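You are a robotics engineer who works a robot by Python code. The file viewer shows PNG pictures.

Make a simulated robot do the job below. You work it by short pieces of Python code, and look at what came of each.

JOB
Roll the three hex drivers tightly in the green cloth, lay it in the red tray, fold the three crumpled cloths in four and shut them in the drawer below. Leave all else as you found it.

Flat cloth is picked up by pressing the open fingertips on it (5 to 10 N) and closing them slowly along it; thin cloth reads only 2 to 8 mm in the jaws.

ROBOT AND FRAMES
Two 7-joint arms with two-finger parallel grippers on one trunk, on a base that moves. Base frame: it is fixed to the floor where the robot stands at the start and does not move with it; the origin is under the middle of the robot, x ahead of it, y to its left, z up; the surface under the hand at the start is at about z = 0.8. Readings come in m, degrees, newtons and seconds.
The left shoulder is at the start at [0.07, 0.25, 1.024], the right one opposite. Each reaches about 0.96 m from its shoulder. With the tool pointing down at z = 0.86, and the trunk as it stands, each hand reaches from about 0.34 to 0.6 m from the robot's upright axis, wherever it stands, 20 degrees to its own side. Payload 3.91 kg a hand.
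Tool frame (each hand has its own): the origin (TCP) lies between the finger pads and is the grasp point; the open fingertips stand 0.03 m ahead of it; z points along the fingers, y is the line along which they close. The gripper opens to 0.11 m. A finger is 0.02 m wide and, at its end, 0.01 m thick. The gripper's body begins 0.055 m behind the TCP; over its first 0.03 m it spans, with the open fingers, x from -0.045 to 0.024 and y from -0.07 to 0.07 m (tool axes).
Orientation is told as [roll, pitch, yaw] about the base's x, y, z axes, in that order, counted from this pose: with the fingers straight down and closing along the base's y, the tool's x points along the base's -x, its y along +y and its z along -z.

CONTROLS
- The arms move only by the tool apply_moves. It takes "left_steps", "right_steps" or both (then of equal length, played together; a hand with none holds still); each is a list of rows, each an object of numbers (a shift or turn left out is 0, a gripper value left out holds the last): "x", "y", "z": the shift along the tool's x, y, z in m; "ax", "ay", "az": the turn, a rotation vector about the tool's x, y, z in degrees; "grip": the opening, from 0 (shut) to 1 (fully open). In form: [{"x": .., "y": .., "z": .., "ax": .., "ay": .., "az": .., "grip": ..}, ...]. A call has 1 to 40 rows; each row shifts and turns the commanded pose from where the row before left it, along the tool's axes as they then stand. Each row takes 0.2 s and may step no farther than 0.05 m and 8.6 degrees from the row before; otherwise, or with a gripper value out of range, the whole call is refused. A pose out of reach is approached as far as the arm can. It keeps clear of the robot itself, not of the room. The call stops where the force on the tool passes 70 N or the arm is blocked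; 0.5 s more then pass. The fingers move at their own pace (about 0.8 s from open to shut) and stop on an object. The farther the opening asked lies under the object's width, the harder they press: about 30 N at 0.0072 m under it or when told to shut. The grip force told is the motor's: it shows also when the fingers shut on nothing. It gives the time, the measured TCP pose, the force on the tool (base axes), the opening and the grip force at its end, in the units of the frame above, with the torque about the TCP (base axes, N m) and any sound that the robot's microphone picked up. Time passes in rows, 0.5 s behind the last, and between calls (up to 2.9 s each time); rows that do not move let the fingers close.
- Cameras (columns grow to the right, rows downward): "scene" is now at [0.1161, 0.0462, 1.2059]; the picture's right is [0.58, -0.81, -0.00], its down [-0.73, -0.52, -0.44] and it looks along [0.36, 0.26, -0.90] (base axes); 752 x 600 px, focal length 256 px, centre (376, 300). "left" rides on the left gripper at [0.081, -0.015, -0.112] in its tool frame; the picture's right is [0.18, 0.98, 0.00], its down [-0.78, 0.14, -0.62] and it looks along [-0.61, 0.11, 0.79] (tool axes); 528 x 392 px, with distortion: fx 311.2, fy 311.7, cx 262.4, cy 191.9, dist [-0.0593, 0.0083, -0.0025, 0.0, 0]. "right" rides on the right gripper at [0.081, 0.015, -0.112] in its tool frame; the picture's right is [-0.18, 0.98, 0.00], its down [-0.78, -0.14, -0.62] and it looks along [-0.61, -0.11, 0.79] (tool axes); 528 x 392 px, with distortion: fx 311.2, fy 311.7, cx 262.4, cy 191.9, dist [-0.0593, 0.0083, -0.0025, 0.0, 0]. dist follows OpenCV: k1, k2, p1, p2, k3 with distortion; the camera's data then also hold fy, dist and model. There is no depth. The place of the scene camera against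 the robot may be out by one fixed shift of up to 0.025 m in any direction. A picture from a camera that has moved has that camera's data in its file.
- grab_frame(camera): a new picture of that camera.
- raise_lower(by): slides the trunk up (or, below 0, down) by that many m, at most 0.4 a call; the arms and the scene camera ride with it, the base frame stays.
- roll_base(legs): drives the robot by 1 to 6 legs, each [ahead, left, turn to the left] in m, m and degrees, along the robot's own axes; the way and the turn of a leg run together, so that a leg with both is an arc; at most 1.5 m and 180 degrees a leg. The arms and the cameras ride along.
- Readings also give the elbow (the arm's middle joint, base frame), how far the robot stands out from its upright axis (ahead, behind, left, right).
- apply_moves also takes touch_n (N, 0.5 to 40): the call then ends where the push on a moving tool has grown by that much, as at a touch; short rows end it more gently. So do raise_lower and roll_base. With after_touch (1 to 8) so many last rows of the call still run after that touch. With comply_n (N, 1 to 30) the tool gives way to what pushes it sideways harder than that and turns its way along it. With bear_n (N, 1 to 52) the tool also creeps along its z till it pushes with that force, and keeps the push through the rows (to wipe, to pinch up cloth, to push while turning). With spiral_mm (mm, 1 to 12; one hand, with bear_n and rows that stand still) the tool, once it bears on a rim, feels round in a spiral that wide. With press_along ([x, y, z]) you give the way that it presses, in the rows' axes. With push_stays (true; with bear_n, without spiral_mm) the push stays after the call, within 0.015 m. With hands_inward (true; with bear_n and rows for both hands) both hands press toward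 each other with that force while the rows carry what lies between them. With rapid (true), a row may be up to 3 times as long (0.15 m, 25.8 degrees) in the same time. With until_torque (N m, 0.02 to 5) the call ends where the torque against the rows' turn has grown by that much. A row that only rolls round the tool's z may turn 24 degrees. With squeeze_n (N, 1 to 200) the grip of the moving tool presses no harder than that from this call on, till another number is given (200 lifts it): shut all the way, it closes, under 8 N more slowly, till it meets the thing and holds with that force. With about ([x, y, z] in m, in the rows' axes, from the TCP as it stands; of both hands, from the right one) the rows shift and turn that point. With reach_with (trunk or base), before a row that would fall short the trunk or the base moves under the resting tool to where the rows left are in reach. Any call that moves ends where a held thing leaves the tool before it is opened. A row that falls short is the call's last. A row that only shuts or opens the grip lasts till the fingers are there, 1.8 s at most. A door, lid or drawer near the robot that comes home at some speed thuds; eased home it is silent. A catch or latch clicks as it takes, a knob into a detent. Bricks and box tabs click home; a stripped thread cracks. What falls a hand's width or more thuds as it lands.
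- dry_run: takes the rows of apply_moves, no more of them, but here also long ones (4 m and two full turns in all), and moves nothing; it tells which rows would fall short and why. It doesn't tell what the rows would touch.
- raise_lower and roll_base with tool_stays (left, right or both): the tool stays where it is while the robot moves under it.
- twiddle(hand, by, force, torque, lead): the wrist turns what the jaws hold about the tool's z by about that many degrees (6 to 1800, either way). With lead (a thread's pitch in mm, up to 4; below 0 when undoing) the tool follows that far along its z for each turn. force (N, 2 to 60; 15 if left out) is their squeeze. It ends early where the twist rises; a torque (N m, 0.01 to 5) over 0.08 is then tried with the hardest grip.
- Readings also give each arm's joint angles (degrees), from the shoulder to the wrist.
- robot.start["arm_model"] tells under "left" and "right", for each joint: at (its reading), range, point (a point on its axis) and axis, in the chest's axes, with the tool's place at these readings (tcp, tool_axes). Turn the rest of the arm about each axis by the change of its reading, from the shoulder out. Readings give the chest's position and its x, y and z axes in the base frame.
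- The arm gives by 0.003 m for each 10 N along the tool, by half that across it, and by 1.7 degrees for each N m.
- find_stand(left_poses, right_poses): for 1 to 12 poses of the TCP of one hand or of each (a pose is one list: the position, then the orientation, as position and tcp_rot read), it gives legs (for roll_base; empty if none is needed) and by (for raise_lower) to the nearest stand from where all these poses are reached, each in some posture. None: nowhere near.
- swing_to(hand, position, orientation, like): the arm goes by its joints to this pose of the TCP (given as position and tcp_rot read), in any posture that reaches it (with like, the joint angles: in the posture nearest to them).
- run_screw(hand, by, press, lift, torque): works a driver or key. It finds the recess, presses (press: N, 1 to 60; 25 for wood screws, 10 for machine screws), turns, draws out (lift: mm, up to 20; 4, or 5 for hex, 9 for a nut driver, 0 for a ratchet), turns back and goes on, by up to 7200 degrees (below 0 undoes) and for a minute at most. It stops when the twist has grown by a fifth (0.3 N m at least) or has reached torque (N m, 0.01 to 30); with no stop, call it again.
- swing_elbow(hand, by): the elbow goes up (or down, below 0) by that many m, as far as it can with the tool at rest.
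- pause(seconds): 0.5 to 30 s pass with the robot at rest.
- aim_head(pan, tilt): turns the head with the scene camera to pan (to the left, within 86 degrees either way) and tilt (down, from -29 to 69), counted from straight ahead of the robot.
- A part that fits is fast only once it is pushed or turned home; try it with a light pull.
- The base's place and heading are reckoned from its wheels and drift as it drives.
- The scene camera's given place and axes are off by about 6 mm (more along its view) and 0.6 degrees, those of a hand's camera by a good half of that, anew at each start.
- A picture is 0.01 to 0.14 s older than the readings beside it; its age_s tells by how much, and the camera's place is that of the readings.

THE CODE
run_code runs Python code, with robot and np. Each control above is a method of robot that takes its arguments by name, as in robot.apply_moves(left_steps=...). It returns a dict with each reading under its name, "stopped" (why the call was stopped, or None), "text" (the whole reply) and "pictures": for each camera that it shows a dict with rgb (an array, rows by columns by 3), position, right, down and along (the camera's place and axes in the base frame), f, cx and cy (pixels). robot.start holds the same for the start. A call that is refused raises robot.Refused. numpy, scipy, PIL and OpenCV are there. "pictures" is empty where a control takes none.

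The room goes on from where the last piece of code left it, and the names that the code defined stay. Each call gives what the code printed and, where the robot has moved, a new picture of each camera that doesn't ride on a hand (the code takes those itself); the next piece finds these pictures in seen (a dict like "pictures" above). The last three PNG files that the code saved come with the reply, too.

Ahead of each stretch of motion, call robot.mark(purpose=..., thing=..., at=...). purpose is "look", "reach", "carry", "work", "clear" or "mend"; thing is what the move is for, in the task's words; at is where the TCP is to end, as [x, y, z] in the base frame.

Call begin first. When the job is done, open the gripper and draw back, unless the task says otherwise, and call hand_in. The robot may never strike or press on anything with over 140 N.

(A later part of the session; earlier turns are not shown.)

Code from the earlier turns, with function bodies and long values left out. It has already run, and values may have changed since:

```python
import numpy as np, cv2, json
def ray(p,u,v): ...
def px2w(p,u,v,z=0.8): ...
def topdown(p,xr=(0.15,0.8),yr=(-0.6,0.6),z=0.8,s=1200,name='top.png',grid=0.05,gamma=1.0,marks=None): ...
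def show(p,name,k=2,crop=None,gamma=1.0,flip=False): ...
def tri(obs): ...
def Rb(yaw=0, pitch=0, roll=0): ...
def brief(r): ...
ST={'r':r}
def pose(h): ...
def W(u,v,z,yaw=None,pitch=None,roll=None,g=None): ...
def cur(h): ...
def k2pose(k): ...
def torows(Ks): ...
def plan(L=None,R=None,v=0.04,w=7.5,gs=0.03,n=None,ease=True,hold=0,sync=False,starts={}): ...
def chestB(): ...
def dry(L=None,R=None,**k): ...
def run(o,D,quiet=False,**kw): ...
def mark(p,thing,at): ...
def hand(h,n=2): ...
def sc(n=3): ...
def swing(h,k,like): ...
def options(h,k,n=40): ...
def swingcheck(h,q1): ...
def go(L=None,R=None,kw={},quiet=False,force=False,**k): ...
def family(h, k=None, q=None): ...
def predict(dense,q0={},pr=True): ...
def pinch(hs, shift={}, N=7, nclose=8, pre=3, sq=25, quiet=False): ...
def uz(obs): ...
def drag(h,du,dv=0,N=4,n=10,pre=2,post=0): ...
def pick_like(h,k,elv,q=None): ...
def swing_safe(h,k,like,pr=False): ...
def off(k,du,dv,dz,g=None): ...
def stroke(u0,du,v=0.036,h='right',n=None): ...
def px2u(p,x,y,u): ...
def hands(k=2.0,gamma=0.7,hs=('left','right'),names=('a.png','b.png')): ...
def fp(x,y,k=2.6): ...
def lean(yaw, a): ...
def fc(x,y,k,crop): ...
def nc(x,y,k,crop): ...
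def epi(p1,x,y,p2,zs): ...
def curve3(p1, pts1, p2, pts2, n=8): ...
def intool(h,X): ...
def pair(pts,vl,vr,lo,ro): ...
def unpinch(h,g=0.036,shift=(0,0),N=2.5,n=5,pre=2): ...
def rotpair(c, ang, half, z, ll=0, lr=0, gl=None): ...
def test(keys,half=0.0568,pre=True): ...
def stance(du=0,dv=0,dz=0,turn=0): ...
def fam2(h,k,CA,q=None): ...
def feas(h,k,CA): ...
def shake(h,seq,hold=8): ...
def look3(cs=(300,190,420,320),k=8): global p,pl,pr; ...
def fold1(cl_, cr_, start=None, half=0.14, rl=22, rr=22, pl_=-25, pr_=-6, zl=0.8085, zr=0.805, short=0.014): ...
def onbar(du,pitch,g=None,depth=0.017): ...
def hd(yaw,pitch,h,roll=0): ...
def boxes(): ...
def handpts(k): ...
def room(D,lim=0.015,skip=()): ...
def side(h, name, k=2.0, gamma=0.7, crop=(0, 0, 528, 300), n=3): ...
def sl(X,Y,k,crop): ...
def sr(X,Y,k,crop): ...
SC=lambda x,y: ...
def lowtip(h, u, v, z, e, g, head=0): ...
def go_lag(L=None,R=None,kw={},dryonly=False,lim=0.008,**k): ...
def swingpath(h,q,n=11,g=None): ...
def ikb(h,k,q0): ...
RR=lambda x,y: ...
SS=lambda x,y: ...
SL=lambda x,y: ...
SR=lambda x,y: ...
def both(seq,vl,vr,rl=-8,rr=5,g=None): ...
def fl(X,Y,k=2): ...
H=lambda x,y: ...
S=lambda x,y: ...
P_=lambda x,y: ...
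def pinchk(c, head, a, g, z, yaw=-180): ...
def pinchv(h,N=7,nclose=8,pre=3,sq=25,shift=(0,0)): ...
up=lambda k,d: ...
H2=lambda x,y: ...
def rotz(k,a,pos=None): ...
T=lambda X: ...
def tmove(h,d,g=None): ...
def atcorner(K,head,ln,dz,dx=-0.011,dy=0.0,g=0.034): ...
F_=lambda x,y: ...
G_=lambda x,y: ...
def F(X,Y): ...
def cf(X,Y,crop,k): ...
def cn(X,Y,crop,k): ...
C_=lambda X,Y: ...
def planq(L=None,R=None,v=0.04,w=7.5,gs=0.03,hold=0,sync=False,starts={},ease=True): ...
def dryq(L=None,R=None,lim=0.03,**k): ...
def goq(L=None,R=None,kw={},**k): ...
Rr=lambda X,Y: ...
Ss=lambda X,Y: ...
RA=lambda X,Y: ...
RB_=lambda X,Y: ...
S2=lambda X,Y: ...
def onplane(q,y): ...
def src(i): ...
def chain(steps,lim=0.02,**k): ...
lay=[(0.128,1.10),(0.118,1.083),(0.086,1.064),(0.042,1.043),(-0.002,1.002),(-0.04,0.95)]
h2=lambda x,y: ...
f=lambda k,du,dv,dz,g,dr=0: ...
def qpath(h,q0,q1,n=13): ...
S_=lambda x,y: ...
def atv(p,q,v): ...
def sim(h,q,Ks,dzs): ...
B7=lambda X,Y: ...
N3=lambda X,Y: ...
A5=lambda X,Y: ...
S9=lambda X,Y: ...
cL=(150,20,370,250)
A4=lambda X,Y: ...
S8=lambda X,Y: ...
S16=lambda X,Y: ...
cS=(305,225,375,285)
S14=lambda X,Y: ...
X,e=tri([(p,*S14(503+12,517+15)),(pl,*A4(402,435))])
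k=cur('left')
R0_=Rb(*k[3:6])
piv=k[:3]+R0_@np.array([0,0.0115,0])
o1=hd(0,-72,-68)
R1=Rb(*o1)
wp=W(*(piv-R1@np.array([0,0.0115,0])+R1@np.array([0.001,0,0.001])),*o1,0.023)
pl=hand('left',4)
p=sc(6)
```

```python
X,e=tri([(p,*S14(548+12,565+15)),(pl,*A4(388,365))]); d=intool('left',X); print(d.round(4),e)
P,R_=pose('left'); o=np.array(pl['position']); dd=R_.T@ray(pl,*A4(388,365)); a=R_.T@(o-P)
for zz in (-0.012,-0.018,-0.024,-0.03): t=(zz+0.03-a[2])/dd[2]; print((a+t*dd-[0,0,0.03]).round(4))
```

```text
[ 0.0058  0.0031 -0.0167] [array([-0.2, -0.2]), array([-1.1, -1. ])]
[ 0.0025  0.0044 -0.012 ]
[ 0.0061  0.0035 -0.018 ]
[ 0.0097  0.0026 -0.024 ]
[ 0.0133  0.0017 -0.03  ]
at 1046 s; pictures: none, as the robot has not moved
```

```python
a=tmove('left',(-0.003,0.002,0.001),0.014); b=tmove('left',(-0.004,0.004,0.001),0.0)
goq([a,b],gs=0.007,ease=False,hold=3,kw=dict(squeeze_n=200))
pl=hand('left',4); show(pl,'a.png',k=4,gamma=0.6,flip=True,crop=cL)
Ls=[W(0.33,0.10,1.012,*hd(-35,-70,-52)),W(0.37,0.115,1.035,*hd(-80,-62,-30)),W(0.385,0.11,1.07,*hd(-132,-46,-12)),W(0.385,0.10,1.105,-180,-28,0)]
Rs=[W(0.29,0.015,1.225,*hd(-15,-54,26)),W(0.215,0.015,1.18,*hd(-40,-50,14)),W(0.16,0.05,1.135,*hd(-68,-44,5)),W(0.137,0.10,1.105,-85,-38,0)]
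o,D=dryq(Ls,Rs,v=0.02,w=6.5,sync=True); print(np.linalg.norm(D['left'][:,:3]-D['right'][:,:3],axis=1).round(3))
```

```text
t=1047.1 stop=None base=[-0.2985, 0.1901, -18.6] chest z=1.3868
 left: P[0.2696 0.0918 1.0186] tip[0.2803 0.0653 1.0095] rpy[  0.4 -72.4 -68.4] F[-0.2 -0.  -0.1] op=0.0018 gf=29.7 el[0.06 0.59 1.18] q[ 48  43 -82 100  20  -4  36]
 right: P[0.3307 0.0197 1.2637] tip[0.3498 0.0348 1.2462] rpy[  0.1 -54.4  38.1] F[ 0.6 -1.8 -1. ] op=0.0018 gf=30.1 el[-0.03 -0.11  1.09] q[ 39  -8 -13 104  28 -93 -18]
  | left joints allow a turn about the tool's z of: [330.0, -230.0]
  | stops so far: 1
27 rows: every row is in reach
 model left err 0.0 elbow v 0.44 0.59 zmin 1.16 j6 70 end [0.19 0.44 1.4 ] [  93.   23. -108.   91.   64.  -70.  -93.]
 model right err 0.0002 elbow v -0.1 0.04 zmin 1.02 j6 99 end [-0.26  0.04  1.02] [ -1. -22. -39. 126. -33. -99.  92.]
  shelf distance 0.349
  left {}
  right {}
  hands apart 0.05 20
[0.249 0.246 0.241 0.237 0.235 0.234 0.233 0.232 0.231 0.23  0.231 0.232
 0.234 0.235 0.237 0.238 0.239 0.24  0.241 0.242 0.242 0.242 0.243 0.244
 0.245 0.246 0.247 0.248]
at 1047 s; pictures: scene, a.png
```

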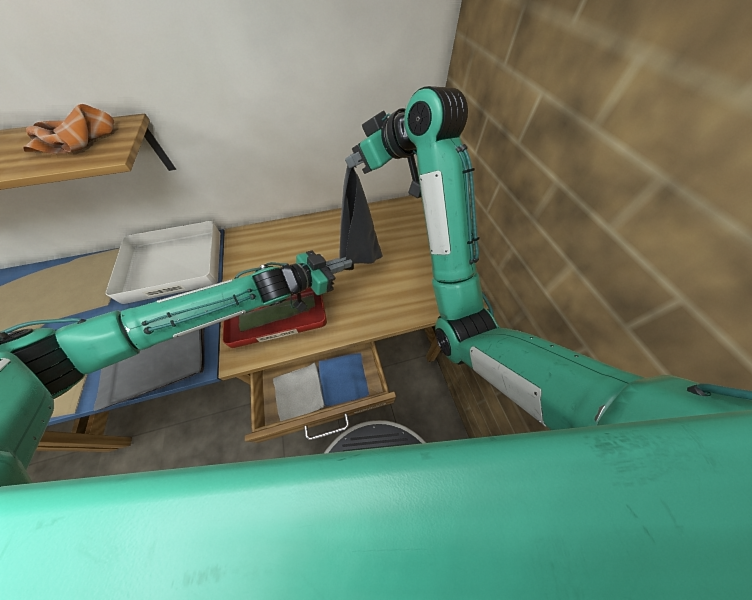

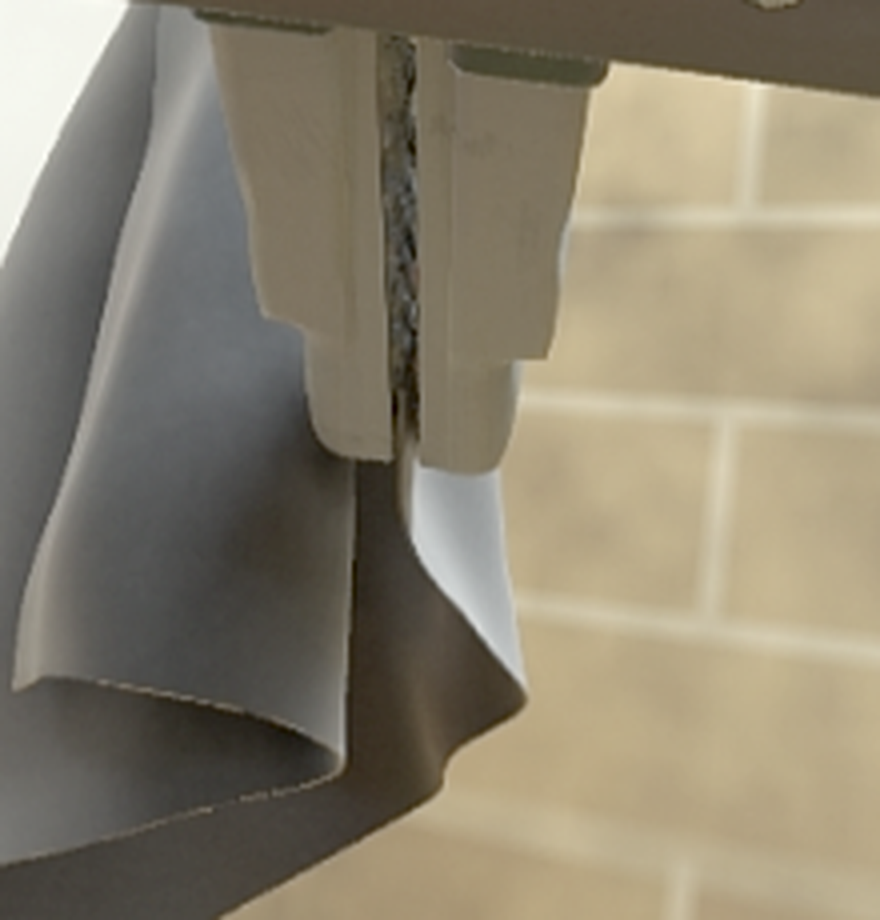

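```python
print(Ls); print(Rs)
print(cur('left'),cur('right'))
```

```text
[[0.33, 0.1, 1.012, np.float64(-58.64216002507876), np.float64(-59.4090294970969), np.float64(-47.77299293167896), None], [0.37, 0.115, 1.035, np.float64(-95.16560823123667), np.float64(-58.45152440045262), np.float64(-26.197953010878894), None], [0.385, 0.11, 1.07, np.float64(-140.39927341228986), np.float64(-45.36722657194319), np.float64(-8.60137976969233), None], [0.385, 0.1, 1.105, -180, -28, 0, None]]
[[0.29, 0.015, 1.225, np.float64(0.9966453294971178), np.float64(-51.04956725840134), np.float64(20.7719773010832), None], [0.215, 0.015, 1.18, np.float64(-30.894922040870682), np.float64(-49.14715917568824), np.float64(10.679960135367313), None], [0.16, 0.05, 1.135, np.float64(-64.39889224645434), np.float64(-43.89085224804187), np.float64(3.471007801744161), None], [0.137, 0.1, 1.105, -85, -38, 0, None]]
[  0.28028587   0.06527623   1.00952912 -36.9099793  -49.76663194
 -62.08739917   0.        ] [  0.34983934   0.03475756   1.24623634  24.55811975 -47.65697653
  30.20431506   0.        ]
at 1047 s; pictures: none, as the robot has not moved
```

```python
mark('work','black cloth',[0.385,0.10,1.105])
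x=goq(Ls,Rs,v=0.02,w=6.5,sync=True,hold=2)
pl=hand('left',3); pr=hand('right',3); p=sc(6)
show(pl,'a.png',k=2,gamma=0.6); show(pr,'b.png',k=2,gamma=0.55); show(p,'c.png',k=2,gamma=0.6,crop=(100,50,650,500))
print(cur('left'),cur('right'))
```

```text
t=1054.1 stop=None base=[-0.2985, 0.1901, -18.6] chest z=1.3864
 left: P[0.3704 0.0986 1.133 ] tip[0.3843 0.0989 1.1064] rpy[  -0.4   27.5 -180. ] F[-2.4 -0.2 -0.5] op=0.0018 gf=29.4 el[0.18 0.44 1.4 ] q[  92   23 -105   91   63  -72  -94]
 right: P[0.1194 0.0999 1.128 ] tip[0.1379 0.0998 1.1044] rpy[ 38.   -3.1 -86.5] F[ 3.7 -1.4 -0.5] op=0.0018 gf=30.0 el[-0.19 -0.06  1.  ] q[  13   -8  -47  126  -20 -108  112]
  | left joints allow a turn about the tool's z of: [80.0, -330.0]
  | right joints allow a turn about the tool's z of: [0.0, -360.0]
  | stops so far: 1
[   0.38427016    0.09885025    1.10639032 -180.          -27.5
    0.4           0.        ] [  0.1378785    0.09979825   1.10439427 -85.33440437 -38.10629039
  -0.28361339   0.        ]
at 1055 s; pictures: scene, a.png, b.png, c.png
```

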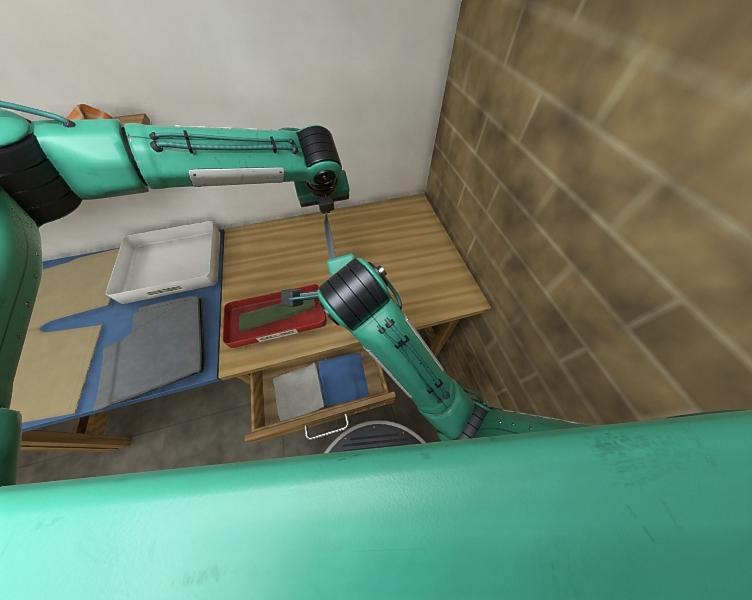

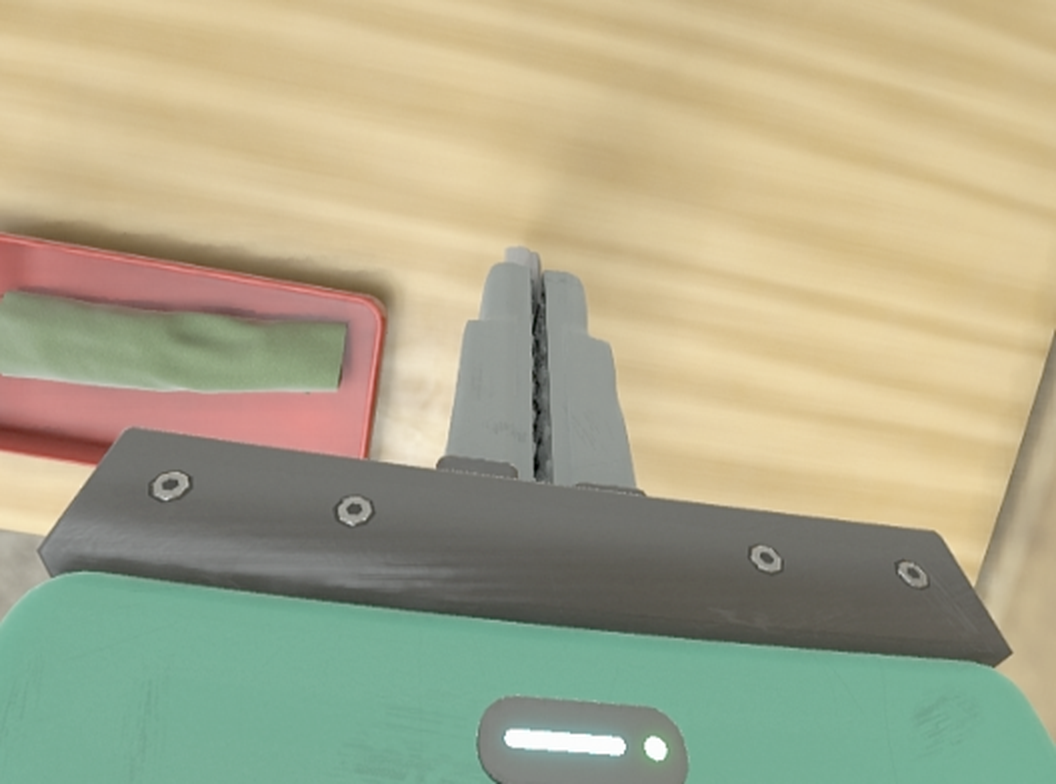

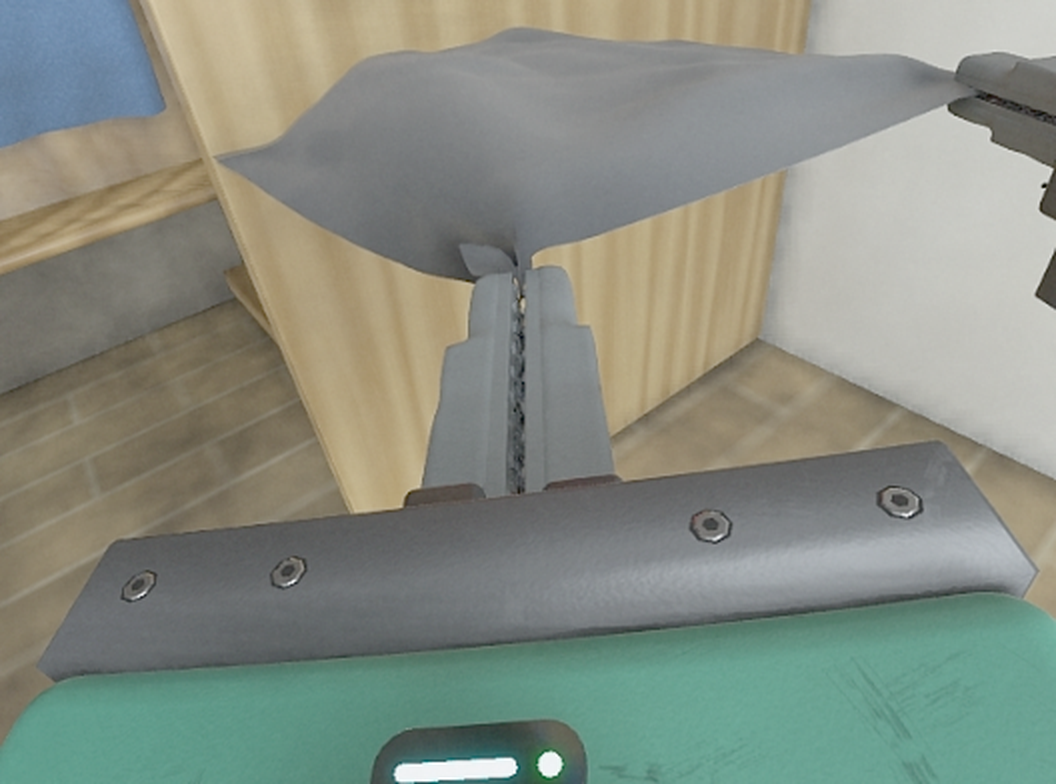

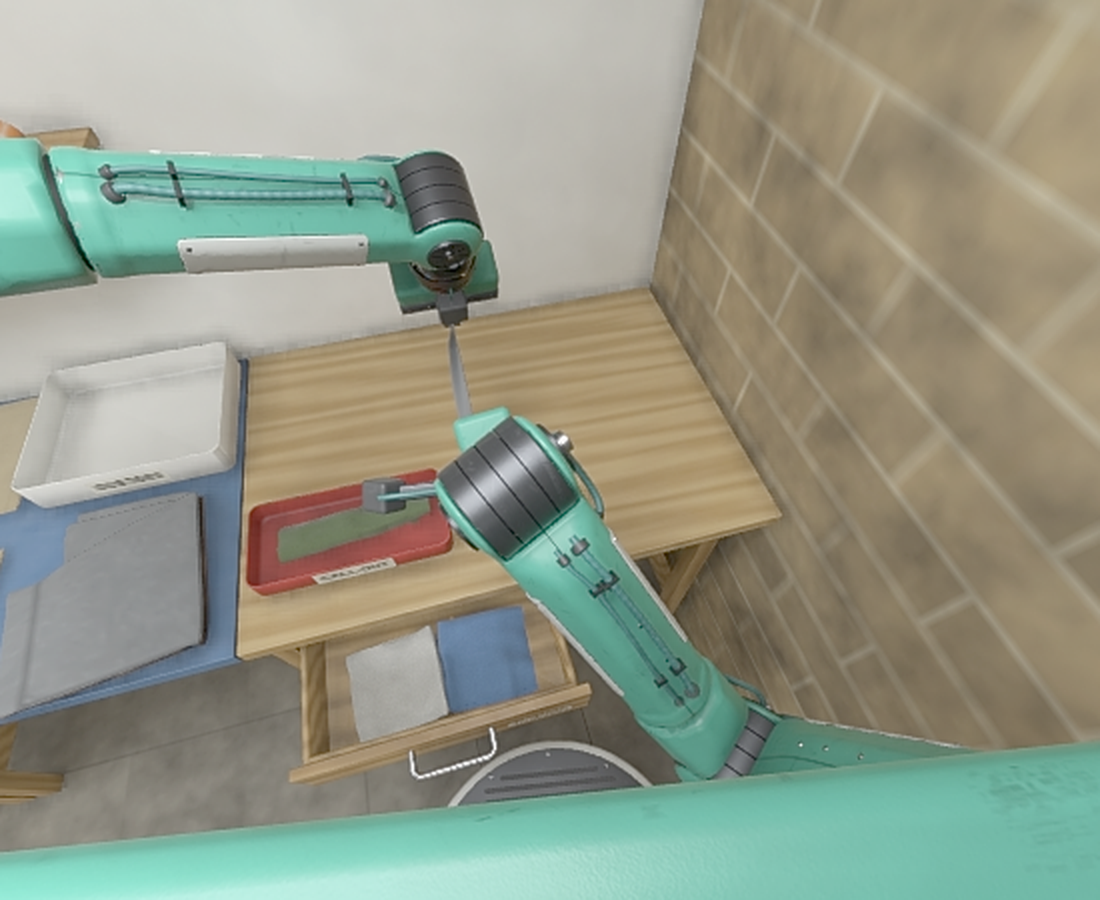

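```python
pr=hand('right',6)
show(pr,'a.png',k=8,gamma=0.5,crop=(200,90,330,180)); show(pl,'b.png',k=8,gamma=0.6,crop=(220,100,330,190))
print(brief(ST['r']))
n=len(CODE) if 'CODE' in globals() else None
print(n)
import inspect
```

```text
t=1054.1 stop=None base=[-0.2985, 0.1901, -18.6] chest z=1.3864
 left: P[0.3704 0.0986 1.133 ] tip[0.3843 0.0989 1.1064] rpy[  -0.4   27.5 -180. ] F[-2.4 -0.2 -0.5] op=0.0018 gf=29.4 el[0.18 0.44 1.4 ] q[  92   23 -105   91   63  -72  -94]
 right: P[0.1194 0.0999 1.128 ] tip[0.1379 0.0998 1.1044] rpy[ 38.   -3.1 -86.5] F[ 3.7 -1.4 -0.5] op=0.0018 gf=30.0 el[-0.19 -0.06  1.  ] q[  13   -8  -47  126  -20 -108  112]
  | left joints allow a turn about the tool's z of: [80.0, -330.0]
  | right joints allow a turn about the tool's z of: [0.0, -360.0]
  | stops so far: 1
None
None
at 1055 s; pictures: a.png, b.png
```

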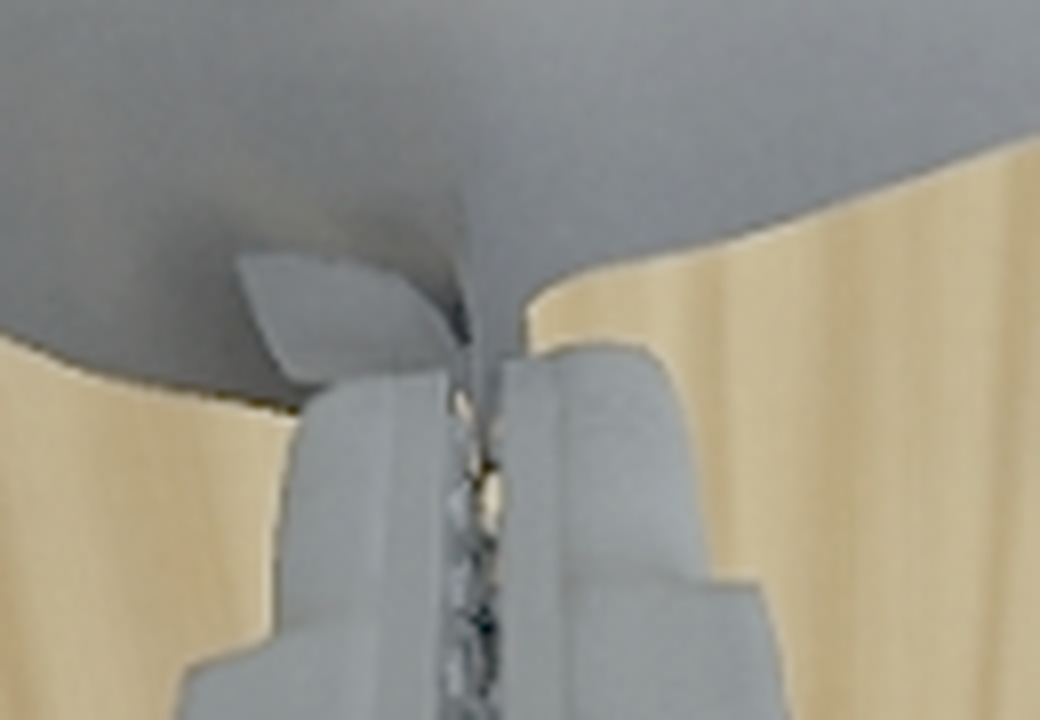

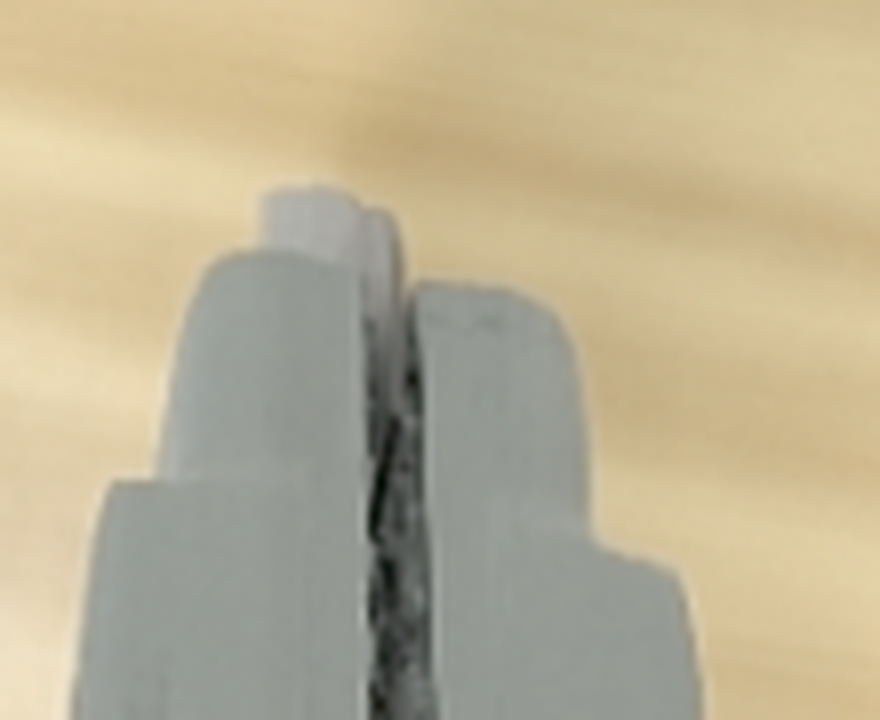

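```python
import linecache
ids=sorted(int(k[4:]) for k in linecache.cache if k.startswith('code') and k[4:].isdigit())
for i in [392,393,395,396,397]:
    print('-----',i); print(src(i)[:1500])
# lower near corner in the right camera
X=[]
for zz in (0.83,0.85,0.87): X.append(px2w(pr,108,80,zz).round(3))
print(X)
print(px2w(pr,256,14,0.85))
Ll=[W(0.400,v,z,-180,-27,0) for v,z in lay]
Rl=[W(0.155,v,z,-88,pp,0) for (v,z),pp in zip(lay,[-38,-37,-34,-30,-25,-20])]
o,D=dryq(Ll,Rl,v=0.014,sync=True,lim=0.02)
```

```text
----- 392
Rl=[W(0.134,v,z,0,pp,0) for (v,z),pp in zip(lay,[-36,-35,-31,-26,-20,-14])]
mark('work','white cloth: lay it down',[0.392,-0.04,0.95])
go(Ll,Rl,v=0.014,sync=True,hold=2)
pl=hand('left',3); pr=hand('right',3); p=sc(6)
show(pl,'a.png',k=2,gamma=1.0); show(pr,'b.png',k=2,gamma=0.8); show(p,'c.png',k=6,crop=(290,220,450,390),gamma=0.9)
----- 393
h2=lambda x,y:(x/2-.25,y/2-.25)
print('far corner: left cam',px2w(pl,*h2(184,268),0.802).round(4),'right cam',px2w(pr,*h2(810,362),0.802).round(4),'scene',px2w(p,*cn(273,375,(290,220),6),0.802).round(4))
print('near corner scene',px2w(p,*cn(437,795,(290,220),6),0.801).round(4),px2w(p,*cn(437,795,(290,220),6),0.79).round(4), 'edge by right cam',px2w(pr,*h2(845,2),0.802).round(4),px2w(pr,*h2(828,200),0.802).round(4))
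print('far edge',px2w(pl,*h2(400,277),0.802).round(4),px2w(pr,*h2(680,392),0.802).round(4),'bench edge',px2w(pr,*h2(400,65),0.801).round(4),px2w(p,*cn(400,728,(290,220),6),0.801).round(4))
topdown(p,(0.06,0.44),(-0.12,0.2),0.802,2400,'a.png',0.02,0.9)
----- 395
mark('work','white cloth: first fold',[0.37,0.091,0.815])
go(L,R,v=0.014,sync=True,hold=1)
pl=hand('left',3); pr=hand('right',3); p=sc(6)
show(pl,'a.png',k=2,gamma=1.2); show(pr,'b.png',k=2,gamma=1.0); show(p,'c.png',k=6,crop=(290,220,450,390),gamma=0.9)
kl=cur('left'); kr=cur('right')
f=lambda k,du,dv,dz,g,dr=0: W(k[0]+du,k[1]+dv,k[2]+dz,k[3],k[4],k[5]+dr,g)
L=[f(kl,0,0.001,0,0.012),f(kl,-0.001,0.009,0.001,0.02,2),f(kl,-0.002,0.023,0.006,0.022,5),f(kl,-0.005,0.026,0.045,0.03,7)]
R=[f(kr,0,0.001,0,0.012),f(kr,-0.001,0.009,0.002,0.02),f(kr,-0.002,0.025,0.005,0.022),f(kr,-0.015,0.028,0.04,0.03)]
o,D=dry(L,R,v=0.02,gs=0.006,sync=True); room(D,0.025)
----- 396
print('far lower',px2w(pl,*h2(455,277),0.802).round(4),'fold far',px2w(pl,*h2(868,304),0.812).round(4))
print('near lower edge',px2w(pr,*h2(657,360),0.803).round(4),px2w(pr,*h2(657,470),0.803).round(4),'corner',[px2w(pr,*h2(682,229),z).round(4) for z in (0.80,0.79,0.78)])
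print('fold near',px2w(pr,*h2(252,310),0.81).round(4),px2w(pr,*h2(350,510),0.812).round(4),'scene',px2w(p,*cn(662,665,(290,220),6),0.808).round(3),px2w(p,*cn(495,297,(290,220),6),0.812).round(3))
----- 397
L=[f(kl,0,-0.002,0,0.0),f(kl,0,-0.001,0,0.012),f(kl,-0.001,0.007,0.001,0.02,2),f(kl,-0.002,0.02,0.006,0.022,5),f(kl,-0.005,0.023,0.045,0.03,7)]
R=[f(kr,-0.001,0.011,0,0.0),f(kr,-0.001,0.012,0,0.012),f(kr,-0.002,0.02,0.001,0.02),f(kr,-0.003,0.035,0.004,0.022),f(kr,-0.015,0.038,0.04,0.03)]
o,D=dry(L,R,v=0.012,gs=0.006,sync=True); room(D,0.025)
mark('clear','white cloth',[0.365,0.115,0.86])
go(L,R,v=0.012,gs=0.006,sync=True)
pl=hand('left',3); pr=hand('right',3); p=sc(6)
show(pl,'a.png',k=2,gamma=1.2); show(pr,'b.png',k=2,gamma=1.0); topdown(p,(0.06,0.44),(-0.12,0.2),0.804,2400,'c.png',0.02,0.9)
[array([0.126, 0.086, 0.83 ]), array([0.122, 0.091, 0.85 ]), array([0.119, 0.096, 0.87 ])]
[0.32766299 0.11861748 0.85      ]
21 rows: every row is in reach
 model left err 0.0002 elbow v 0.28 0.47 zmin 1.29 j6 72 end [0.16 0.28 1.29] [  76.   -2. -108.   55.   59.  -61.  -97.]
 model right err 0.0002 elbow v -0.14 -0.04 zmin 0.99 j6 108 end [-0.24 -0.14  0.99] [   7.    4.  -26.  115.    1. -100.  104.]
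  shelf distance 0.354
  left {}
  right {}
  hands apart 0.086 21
at 1055 s; pictures: scene
```

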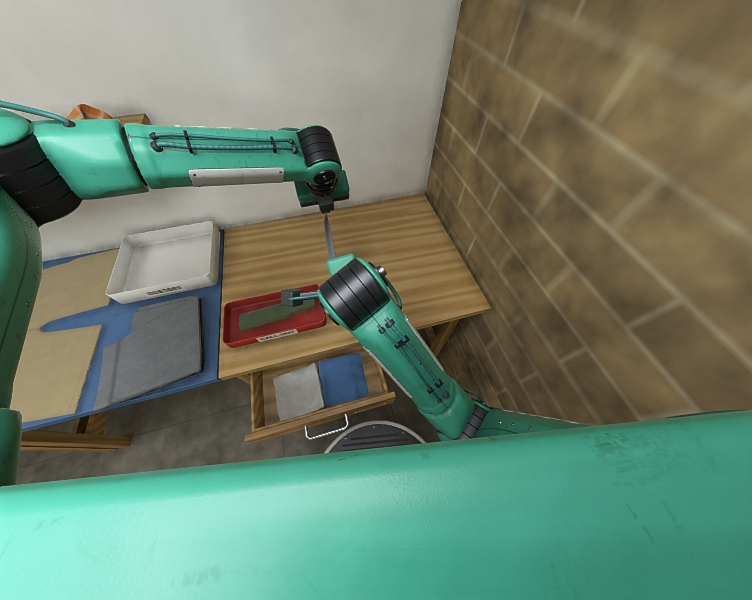

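```python
show(pr,'a.png',k=3,gamma=0.5,crop=(90,0,528,160))
for q in [(216,160),(280,140),(310,105),(350,68),(400,52),(450,46),(490,38),(512,28),(600,38),(700,42)]:
    print(q,[px2w(pr,*h2(*q),zz).round(3) for zz in (0.82,0.84)])
print(pr['position'],pl['position'])
```

```text
(216, 160) [array([0.128, 0.084, 0.82 ]), array([0.124, 0.089, 0.84 ])]
(280, 140) [array([0.167, 0.084, 0.82 ]), array([0.162, 0.089, 0.84 ])]
(310, 105) [array([0.192, 0.099, 0.82 ]), array([0.185, 0.103, 0.84 ])]
(350, 68) [array([0.223, 0.113, 0.82 ]), array([0.214, 0.117, 0.84 ])]
(400, 52) [array([0.259, 0.115, 0.82 ]), array([0.249, 0.119, 0.84 ])]
(450, 46) [array([0.296, 0.112, 0.82 ]), array([0.284, 0.115, 0.84 ])]
(490, 38) [array([0.33 , 0.111, 0.82 ]), array([0.316, 0.114, 0.84 ])]
(512, 28) [array([0.349, 0.114, 0.82 ]), array([0.335, 0.117, 0.84 ])]
(600, 38) [array([0.434, 0.093, 0.82 ]), array([0.415, 0.097, 0.84 ])]
(700, 42) [array([0.558, 0.069, 0.82 ]), array([0.533, 0.075, 0.84 ])]
[0.05558092 0.18360458 1.2202    ] [0.39008652 0.1128918  1.2701    ]
at 1055 s; pictures: a.png
```

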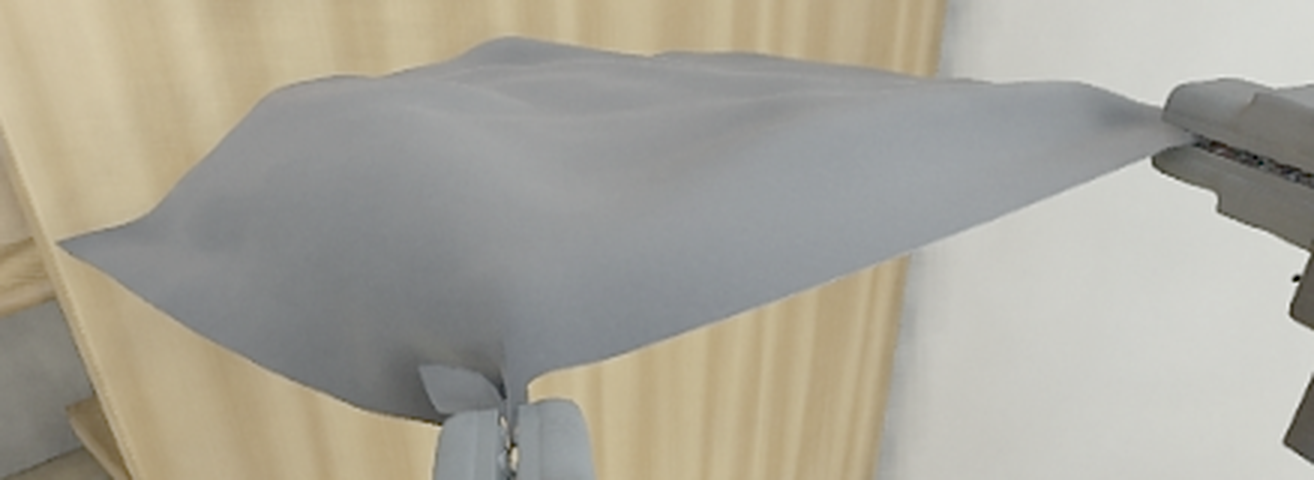

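```python
Ll=[W(0.376,v,z,-180,-27,0) for v,z in lay]
Rl=[W(0.130,v+0.006,z,-88,pp,0) for (v,z),pp in zip(lay,[-38,-37,-34,-30,-25,-20])]
o,D=dryq(Ll,Rl,v=0.014,sync=True,lim=0.02)
mark('work','black cloth: lay it down',[0.376,-0.04,0.95])
goq(Ll,Rl,v=0.014,sync=True,hold=2)
pl=hand('left',3); pr=hand('right',3); p=sc(6)
show(pl,'a.png',k=2,gamma=0.7); show(pr,'b.png',k=2,gamma=0.6); show(p,'c.png',k=6,crop=(290,220,450,390),gamma=0.7)
```

```text
21 rows: every row is in reach
 model left err 0.0002 elbow v 0.28 0.47 zmin 1.29 j6 72 end [0.17 0.28 1.29] [  77.   -1. -108.   61.   57.  -63.  -93.]
 model right err 0.0002 elbow v -0.15 -0.04 zmin 0.99 j6 108 end [-0.26 -0.15  0.99] [   4.    5.  -27.  118.    0. -101.  106.]
  shelf distance 0.358
  left {}
  right {}
  hands apart 0.086 21
t=1059.9 stop=None base=[-0.2985, 0.1901, -18.6] chest z=1.3865
 left: P[ 0.3631 -0.0414  0.9756] tip[ 0.3769 -0.0413  0.9489] rpy[ -0.3  27.3 179.9] F[-3.1 -0.2 -0.5] op=0.0018 gf=30.3 el[0.17 0.28 1.29] q[  77   -1 -108   62   56  -64  -92]
 right: P[ 0.1199 -0.0355  0.9787] tip[ 0.1301 -0.0354  0.9505] rpy[ 20.   -0.6 -88.1] F[ 3.9 -0.5 -0.3] op=0.0018 gf=30.0 el[-0.25 -0.19  1.  ] q[   7   10  -32  119    5 -101  113]
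  | left joints allow a turn about the tool's z of: [80.0, -300.0]
  | right joints allow a turn about the tool's z of: [60.0, -360.0]
  | stops so far: 1
at 1060 s; pictures: scene, a.png, b.png, c.png
```

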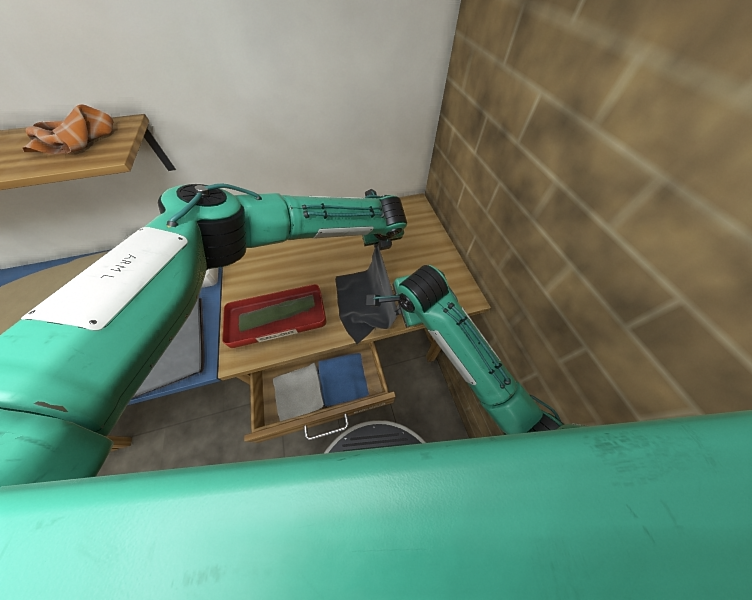

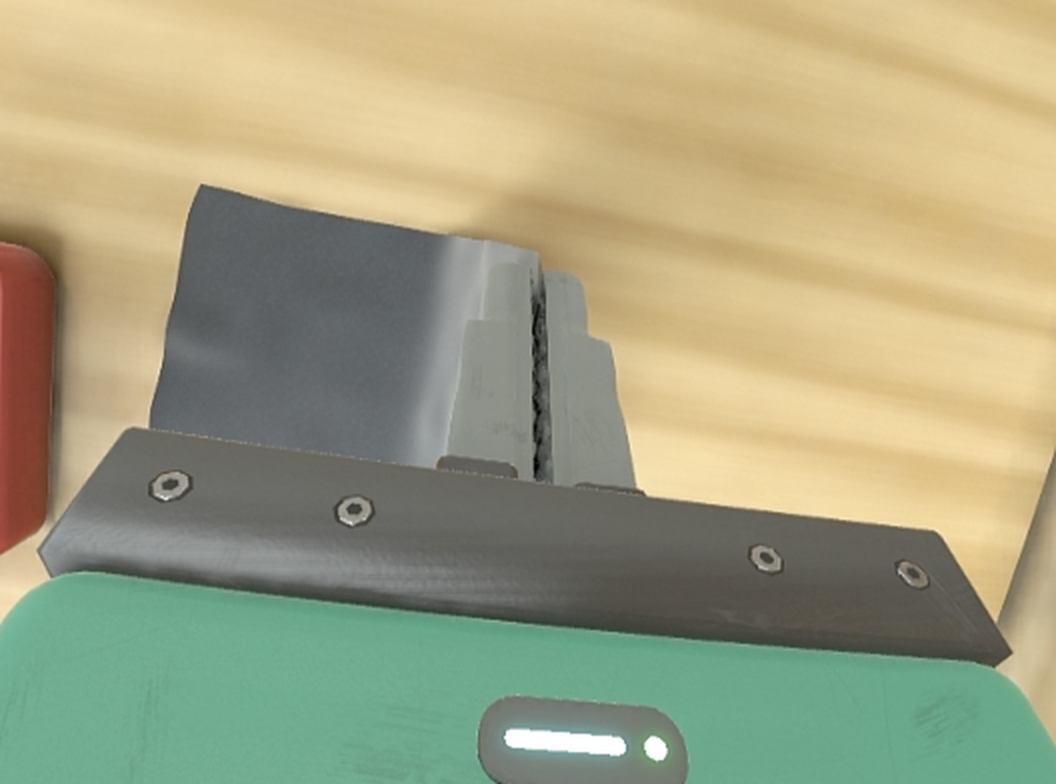

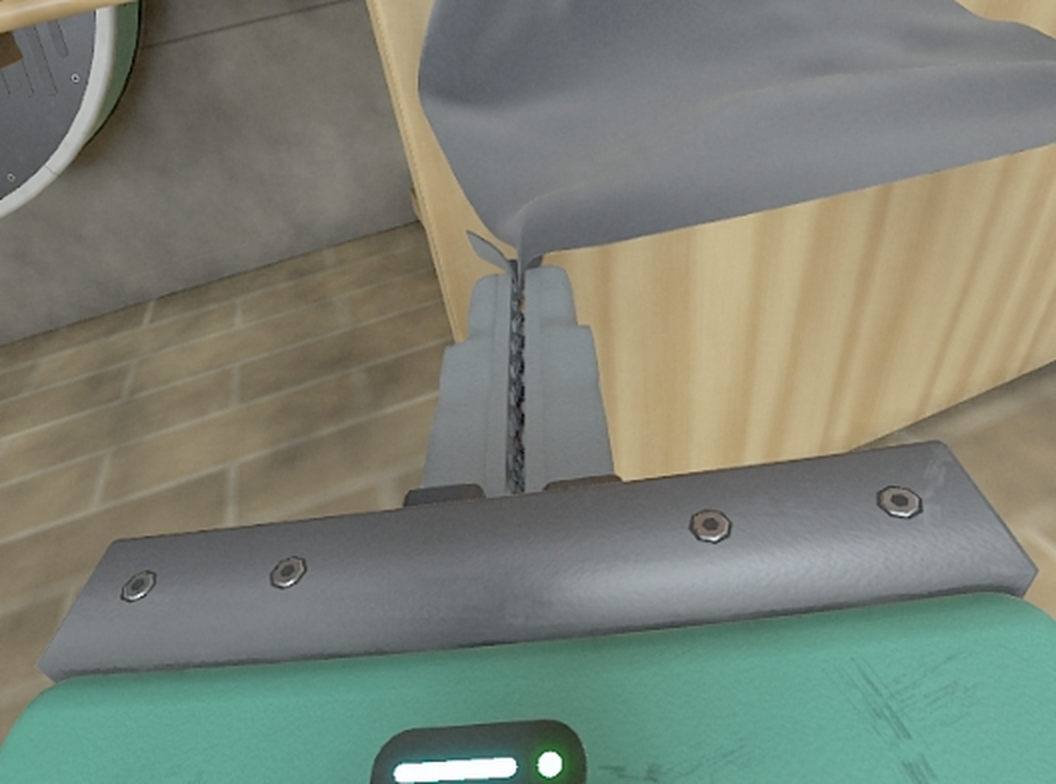

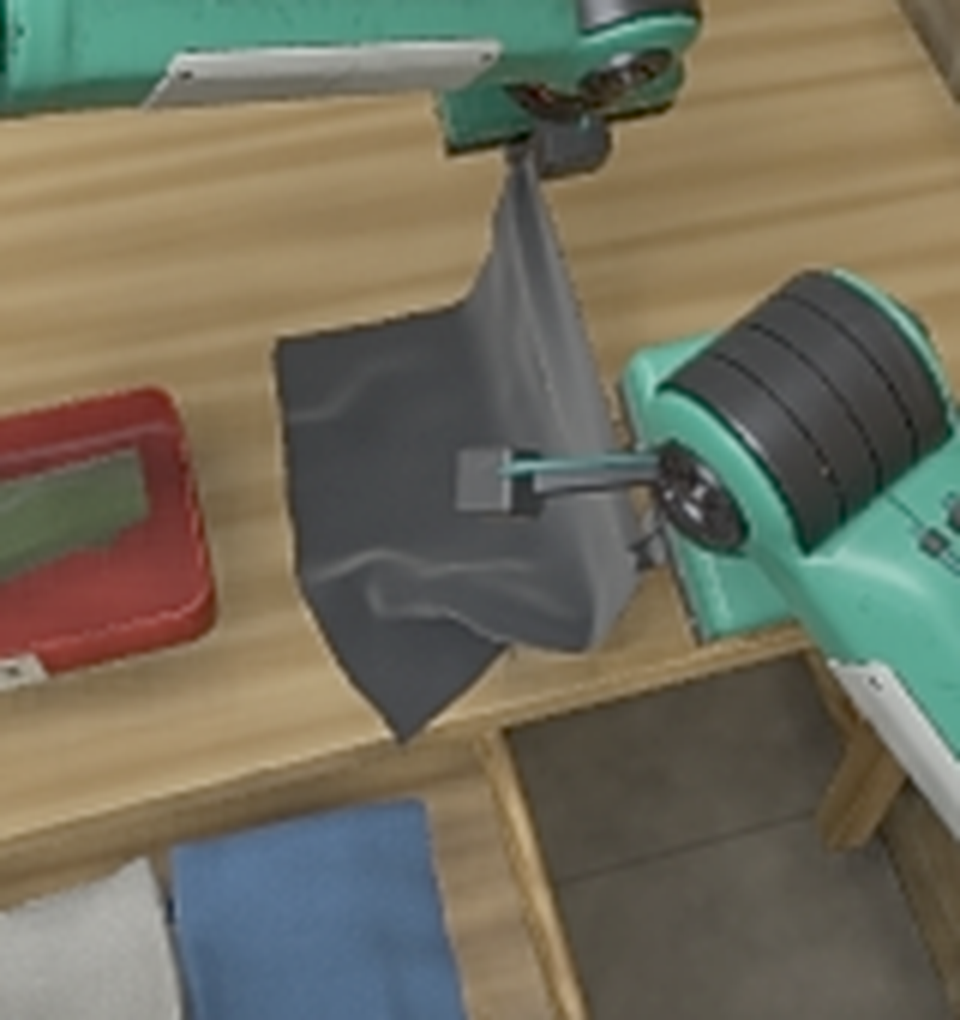

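```python
print('far corner: left cam',px2w(pl,*h2(203,185),0.802).round(4),'scene',px2w(p,*cn(275,340,(290,220),6),0.802).round(4))
print('near corner scene',px2w(p,*cn(402,745,(290,220),6),0.801).round(4))
for q in [(300,585),(335,665),(505,650),(585,652),(465,300),(375,555),(378,605)]:
    print(q,px2w(p,*cn(*q,(290,220),6),0.803).round(4),px2w(p,*cn(*q,(290,220),6),0.83).round(4))
print('edge left cam',px2w(pl,*h2(450,237),0.803).round(4),px2w(pl,*h2(152,425),0.802).round(4))
topdown(p,(0.06,0.44),(-0.12,0.2),0.802,2400,'a.png',0.02,0.6)
```

```text
far corner: left cam [0.3992 0.1052 0.802 ] scene [0.4015 0.1083 0.802 ]
near corner scene [0.1264 0.0959 0.801 ]
(300, 585) [0.2318 0.1278 0.803 ] [0.2169 0.1276 0.83  ]
(335, 665) [0.1794 0.1196 0.803 ] [0.1665 0.1197 0.83  ]
(505, 650) [0.1631 0.03   0.803 ] [0.1507 0.0334 0.83  ]
(585, 652) [ 0.1502 -0.0109  0.803 ] [ 0.1383 -0.0061  0.83  ]
(465, 300) [ 0.399  -0.0105  0.803 ] [ 0.3781 -0.0057  0.83  ]
(375, 555) [0.2389 0.0839 0.803 ] [0.2238 0.0853 0.83  ]
(378, 605) [0.2081 0.0894 0.803 ] [0.1941 0.0906 0.83  ]
edge left cam [ 0.3936 -0.0129  0.803 ] [0.2791 0.1225 0.802 ]
at 1060 s; pictures: a.png
```

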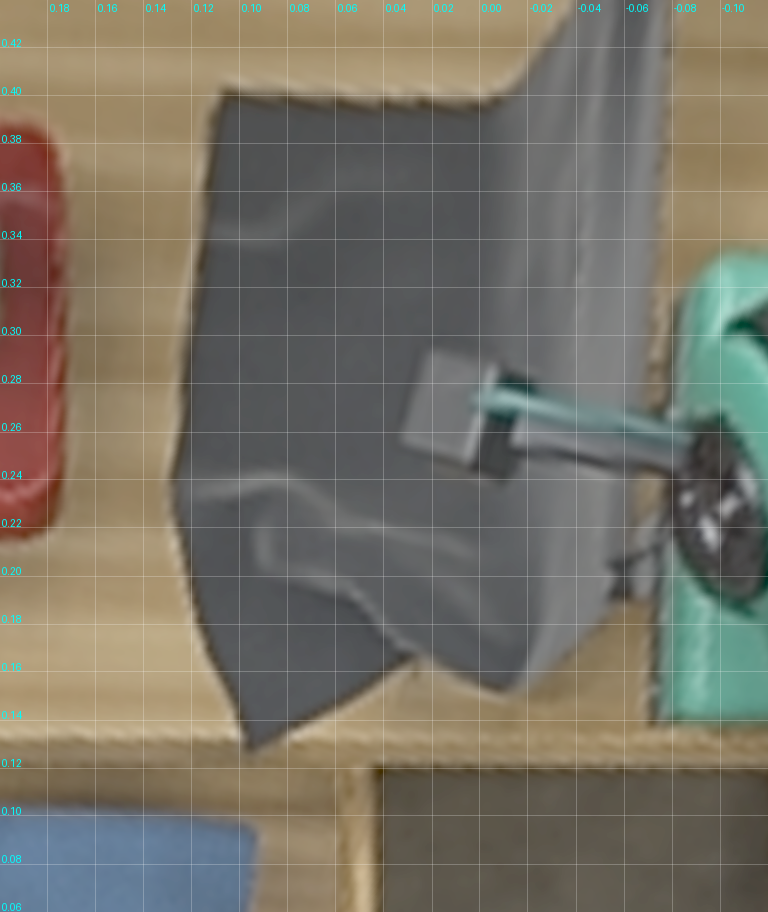

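```python
for rr_ in (0,10,20):
    La=[W(0.373,-0.036,1.0,-180,-27,0)]; Ra=[W(0.125,-0.032,1.005,-88,-24,rr_)]
    Lb=[W(0.372,-0.055,0.975,-180,-27,0),W(0.372,-0.068,0.945,-180,-26,0)]; Rb_=[W(0.123,-0.052,0.98,-88,-22,rr_),W(0.122,-0.066,0.948,-88,-19,rr_*0.5)]
    print('#### roll',rr_)
    chain([('up',La,Ra),('down',Lb,Rb_)],v=0.012)
```

```text
#### roll 0
== up 7
 model left err 0.0001 elbow v 0.28 0.3 zmin 1.29 j6 67 end [0.18 0.3  1.32] [  81.    2. -107.   68.   59.  -67.  -92.]
 model right err 0.0001 elbow v -0.19 -0.19 zmin 1.0 j6 106 end [-0.23 -0.19  1.  ] [   9.   10.  -33.  125.    4. -106.  113.]
  shelf distance 0.403
  left {}
  right {}
  hands apart 0.085 0
== down 8
 model left err 0.0002 elbow v 0.26 0.3 zmin 1.28 j6 67 end [0.16 0.26 1.28] [  75.   -5. -108.   55.   59.  -63.  -95.]
 model right err 0.0002 elbow v -0.21 -0.19 zmin 1.0 j6 106 end [-0.25 -0.21  1.  ] [   6.   13.  -29.  120.    8. -101.  111.]
  shelf distance 0.403
  left {}
  right {}
  hands apart 0.09 6
#### roll 10
== up 6
 model left err 0.0001 elbow v 0.28 0.3 zmin 1.29 j6 67 end [0.18 0.3  1.32] [  81.    2. -107.   68.   59.  -67.  -92.]
 model right err 0.0001 elbow v -0.19 -0.19 zmin 1.0 j6 101 end [-0.25 -0.19  1.  ] [   7.   11.  -26.  126.   15. -101.  110.]
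  shelf distance 0.403
  left {}
  right {}
  hands apart 0.085 0
== down 7
 model left err 0.0002 elbow v 0.26 0.3 zmin 1.28 j6 67 end [0.16 0.26 1.28] [  75.   -5. -108.   55.   59.  -63.  -95.]
 model right err 0.0002 elbow v -0.21 -0.19 zmin 1.0 j6 101 end [-0.26 -0.21  1.  ] [  5.  13. -26. 120.  14. -99. 109.]
  shelf distance 0.403
  left {}
  right {}
  hands apart 0.091 6
#### roll 20
== up 6
 model left err 0.0001 elbow v 0.28 0.3 zmin 1.29 j6 67 end [0.18 0.3  1.32] [  81.    2. -107.   68.   59.  -67.  -92.]
 model right err 0.0002 elbow v -0.2 -0.19 zmin 1.0 j6 101 end [-0.26 -0.2   1.  ] [  5.  11. -20. 125.  27. -96. 106.]
  shelf distance 0.403
  left {}
  right {}
  hands apart 0.085 0
== down 7
 model left err 0.0002 elbow v 0.26 0.3 zmin 1.28 j6 67 end [0.16 0.26 1.28] [  75.   -5. -108.   55.   59.  -63.  -95.]
 model right err 0.0002 elbow v -0.21 -0.2 zmin 1.0 j6 96 end [-0.27 -0.21  1.  ] [  4.  14. -23. 120.  19. -96. 107.]
  shelf distance 0.403
  left {}
  right {}
  hands apart 0.091 6
at 1060 s; pictures: none, as the robot has not moved
```

```python
La=[W(0.373,-0.036,1.005,-180,-27,0)]; Ra=[W(0.125,-0.032,1.012,-88,-24,22)]
mark('mend','black cloth: draw the pleat out',[0.373,-0.036,1.005])
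goq(La,Ra,v=0.012,w=5,sync=True,hold=2)
pl=hand('left',3); pr=hand('right',3); p=sc(6)
show(pl,'a.png',k=2,gamma=0.7); show(pr,'b.png',k=2,gamma=0.6); topdown(p,(0.06,0.44),(-0.12,0.2),0.802,2400,'c.png',0.02,0.6)
```

```text
t=1062.0 stop=None base=[-0.2985, 0.1901, -18.6] chest z=1.3861
 left: P[ 0.359  -0.0362  1.0317] tip[ 0.3726 -0.0362  1.0049] rpy[   0.2   26.9 -179.8] F[-4.1 -0.3 -0.1] op=0.0018 gf=29.6 el[0.18 0.3  1.32] q[  82    2 -107   69   60  -68  -91]
 right: P[ 0.1149 -0.0438  1.0372] tip[ 0.1263 -0.0325  1.0118] rpy[ 26.4  19.  -78.6] F[ 4.7 -1.3 -1.1] op=0.0018 gf=30.3 el[-0.26 -0.2   1.  ] q[  5  12 -18 126  30 -97 105]
  | left joints allow a turn about the tool's z of: [80.0, -310.0]
  | right joints allow a turn about the tool's z of: [60.0, -360.0]
  | stops so far: 1
at 1062 s; pictures: scene, a.png, b.png, c.png
```

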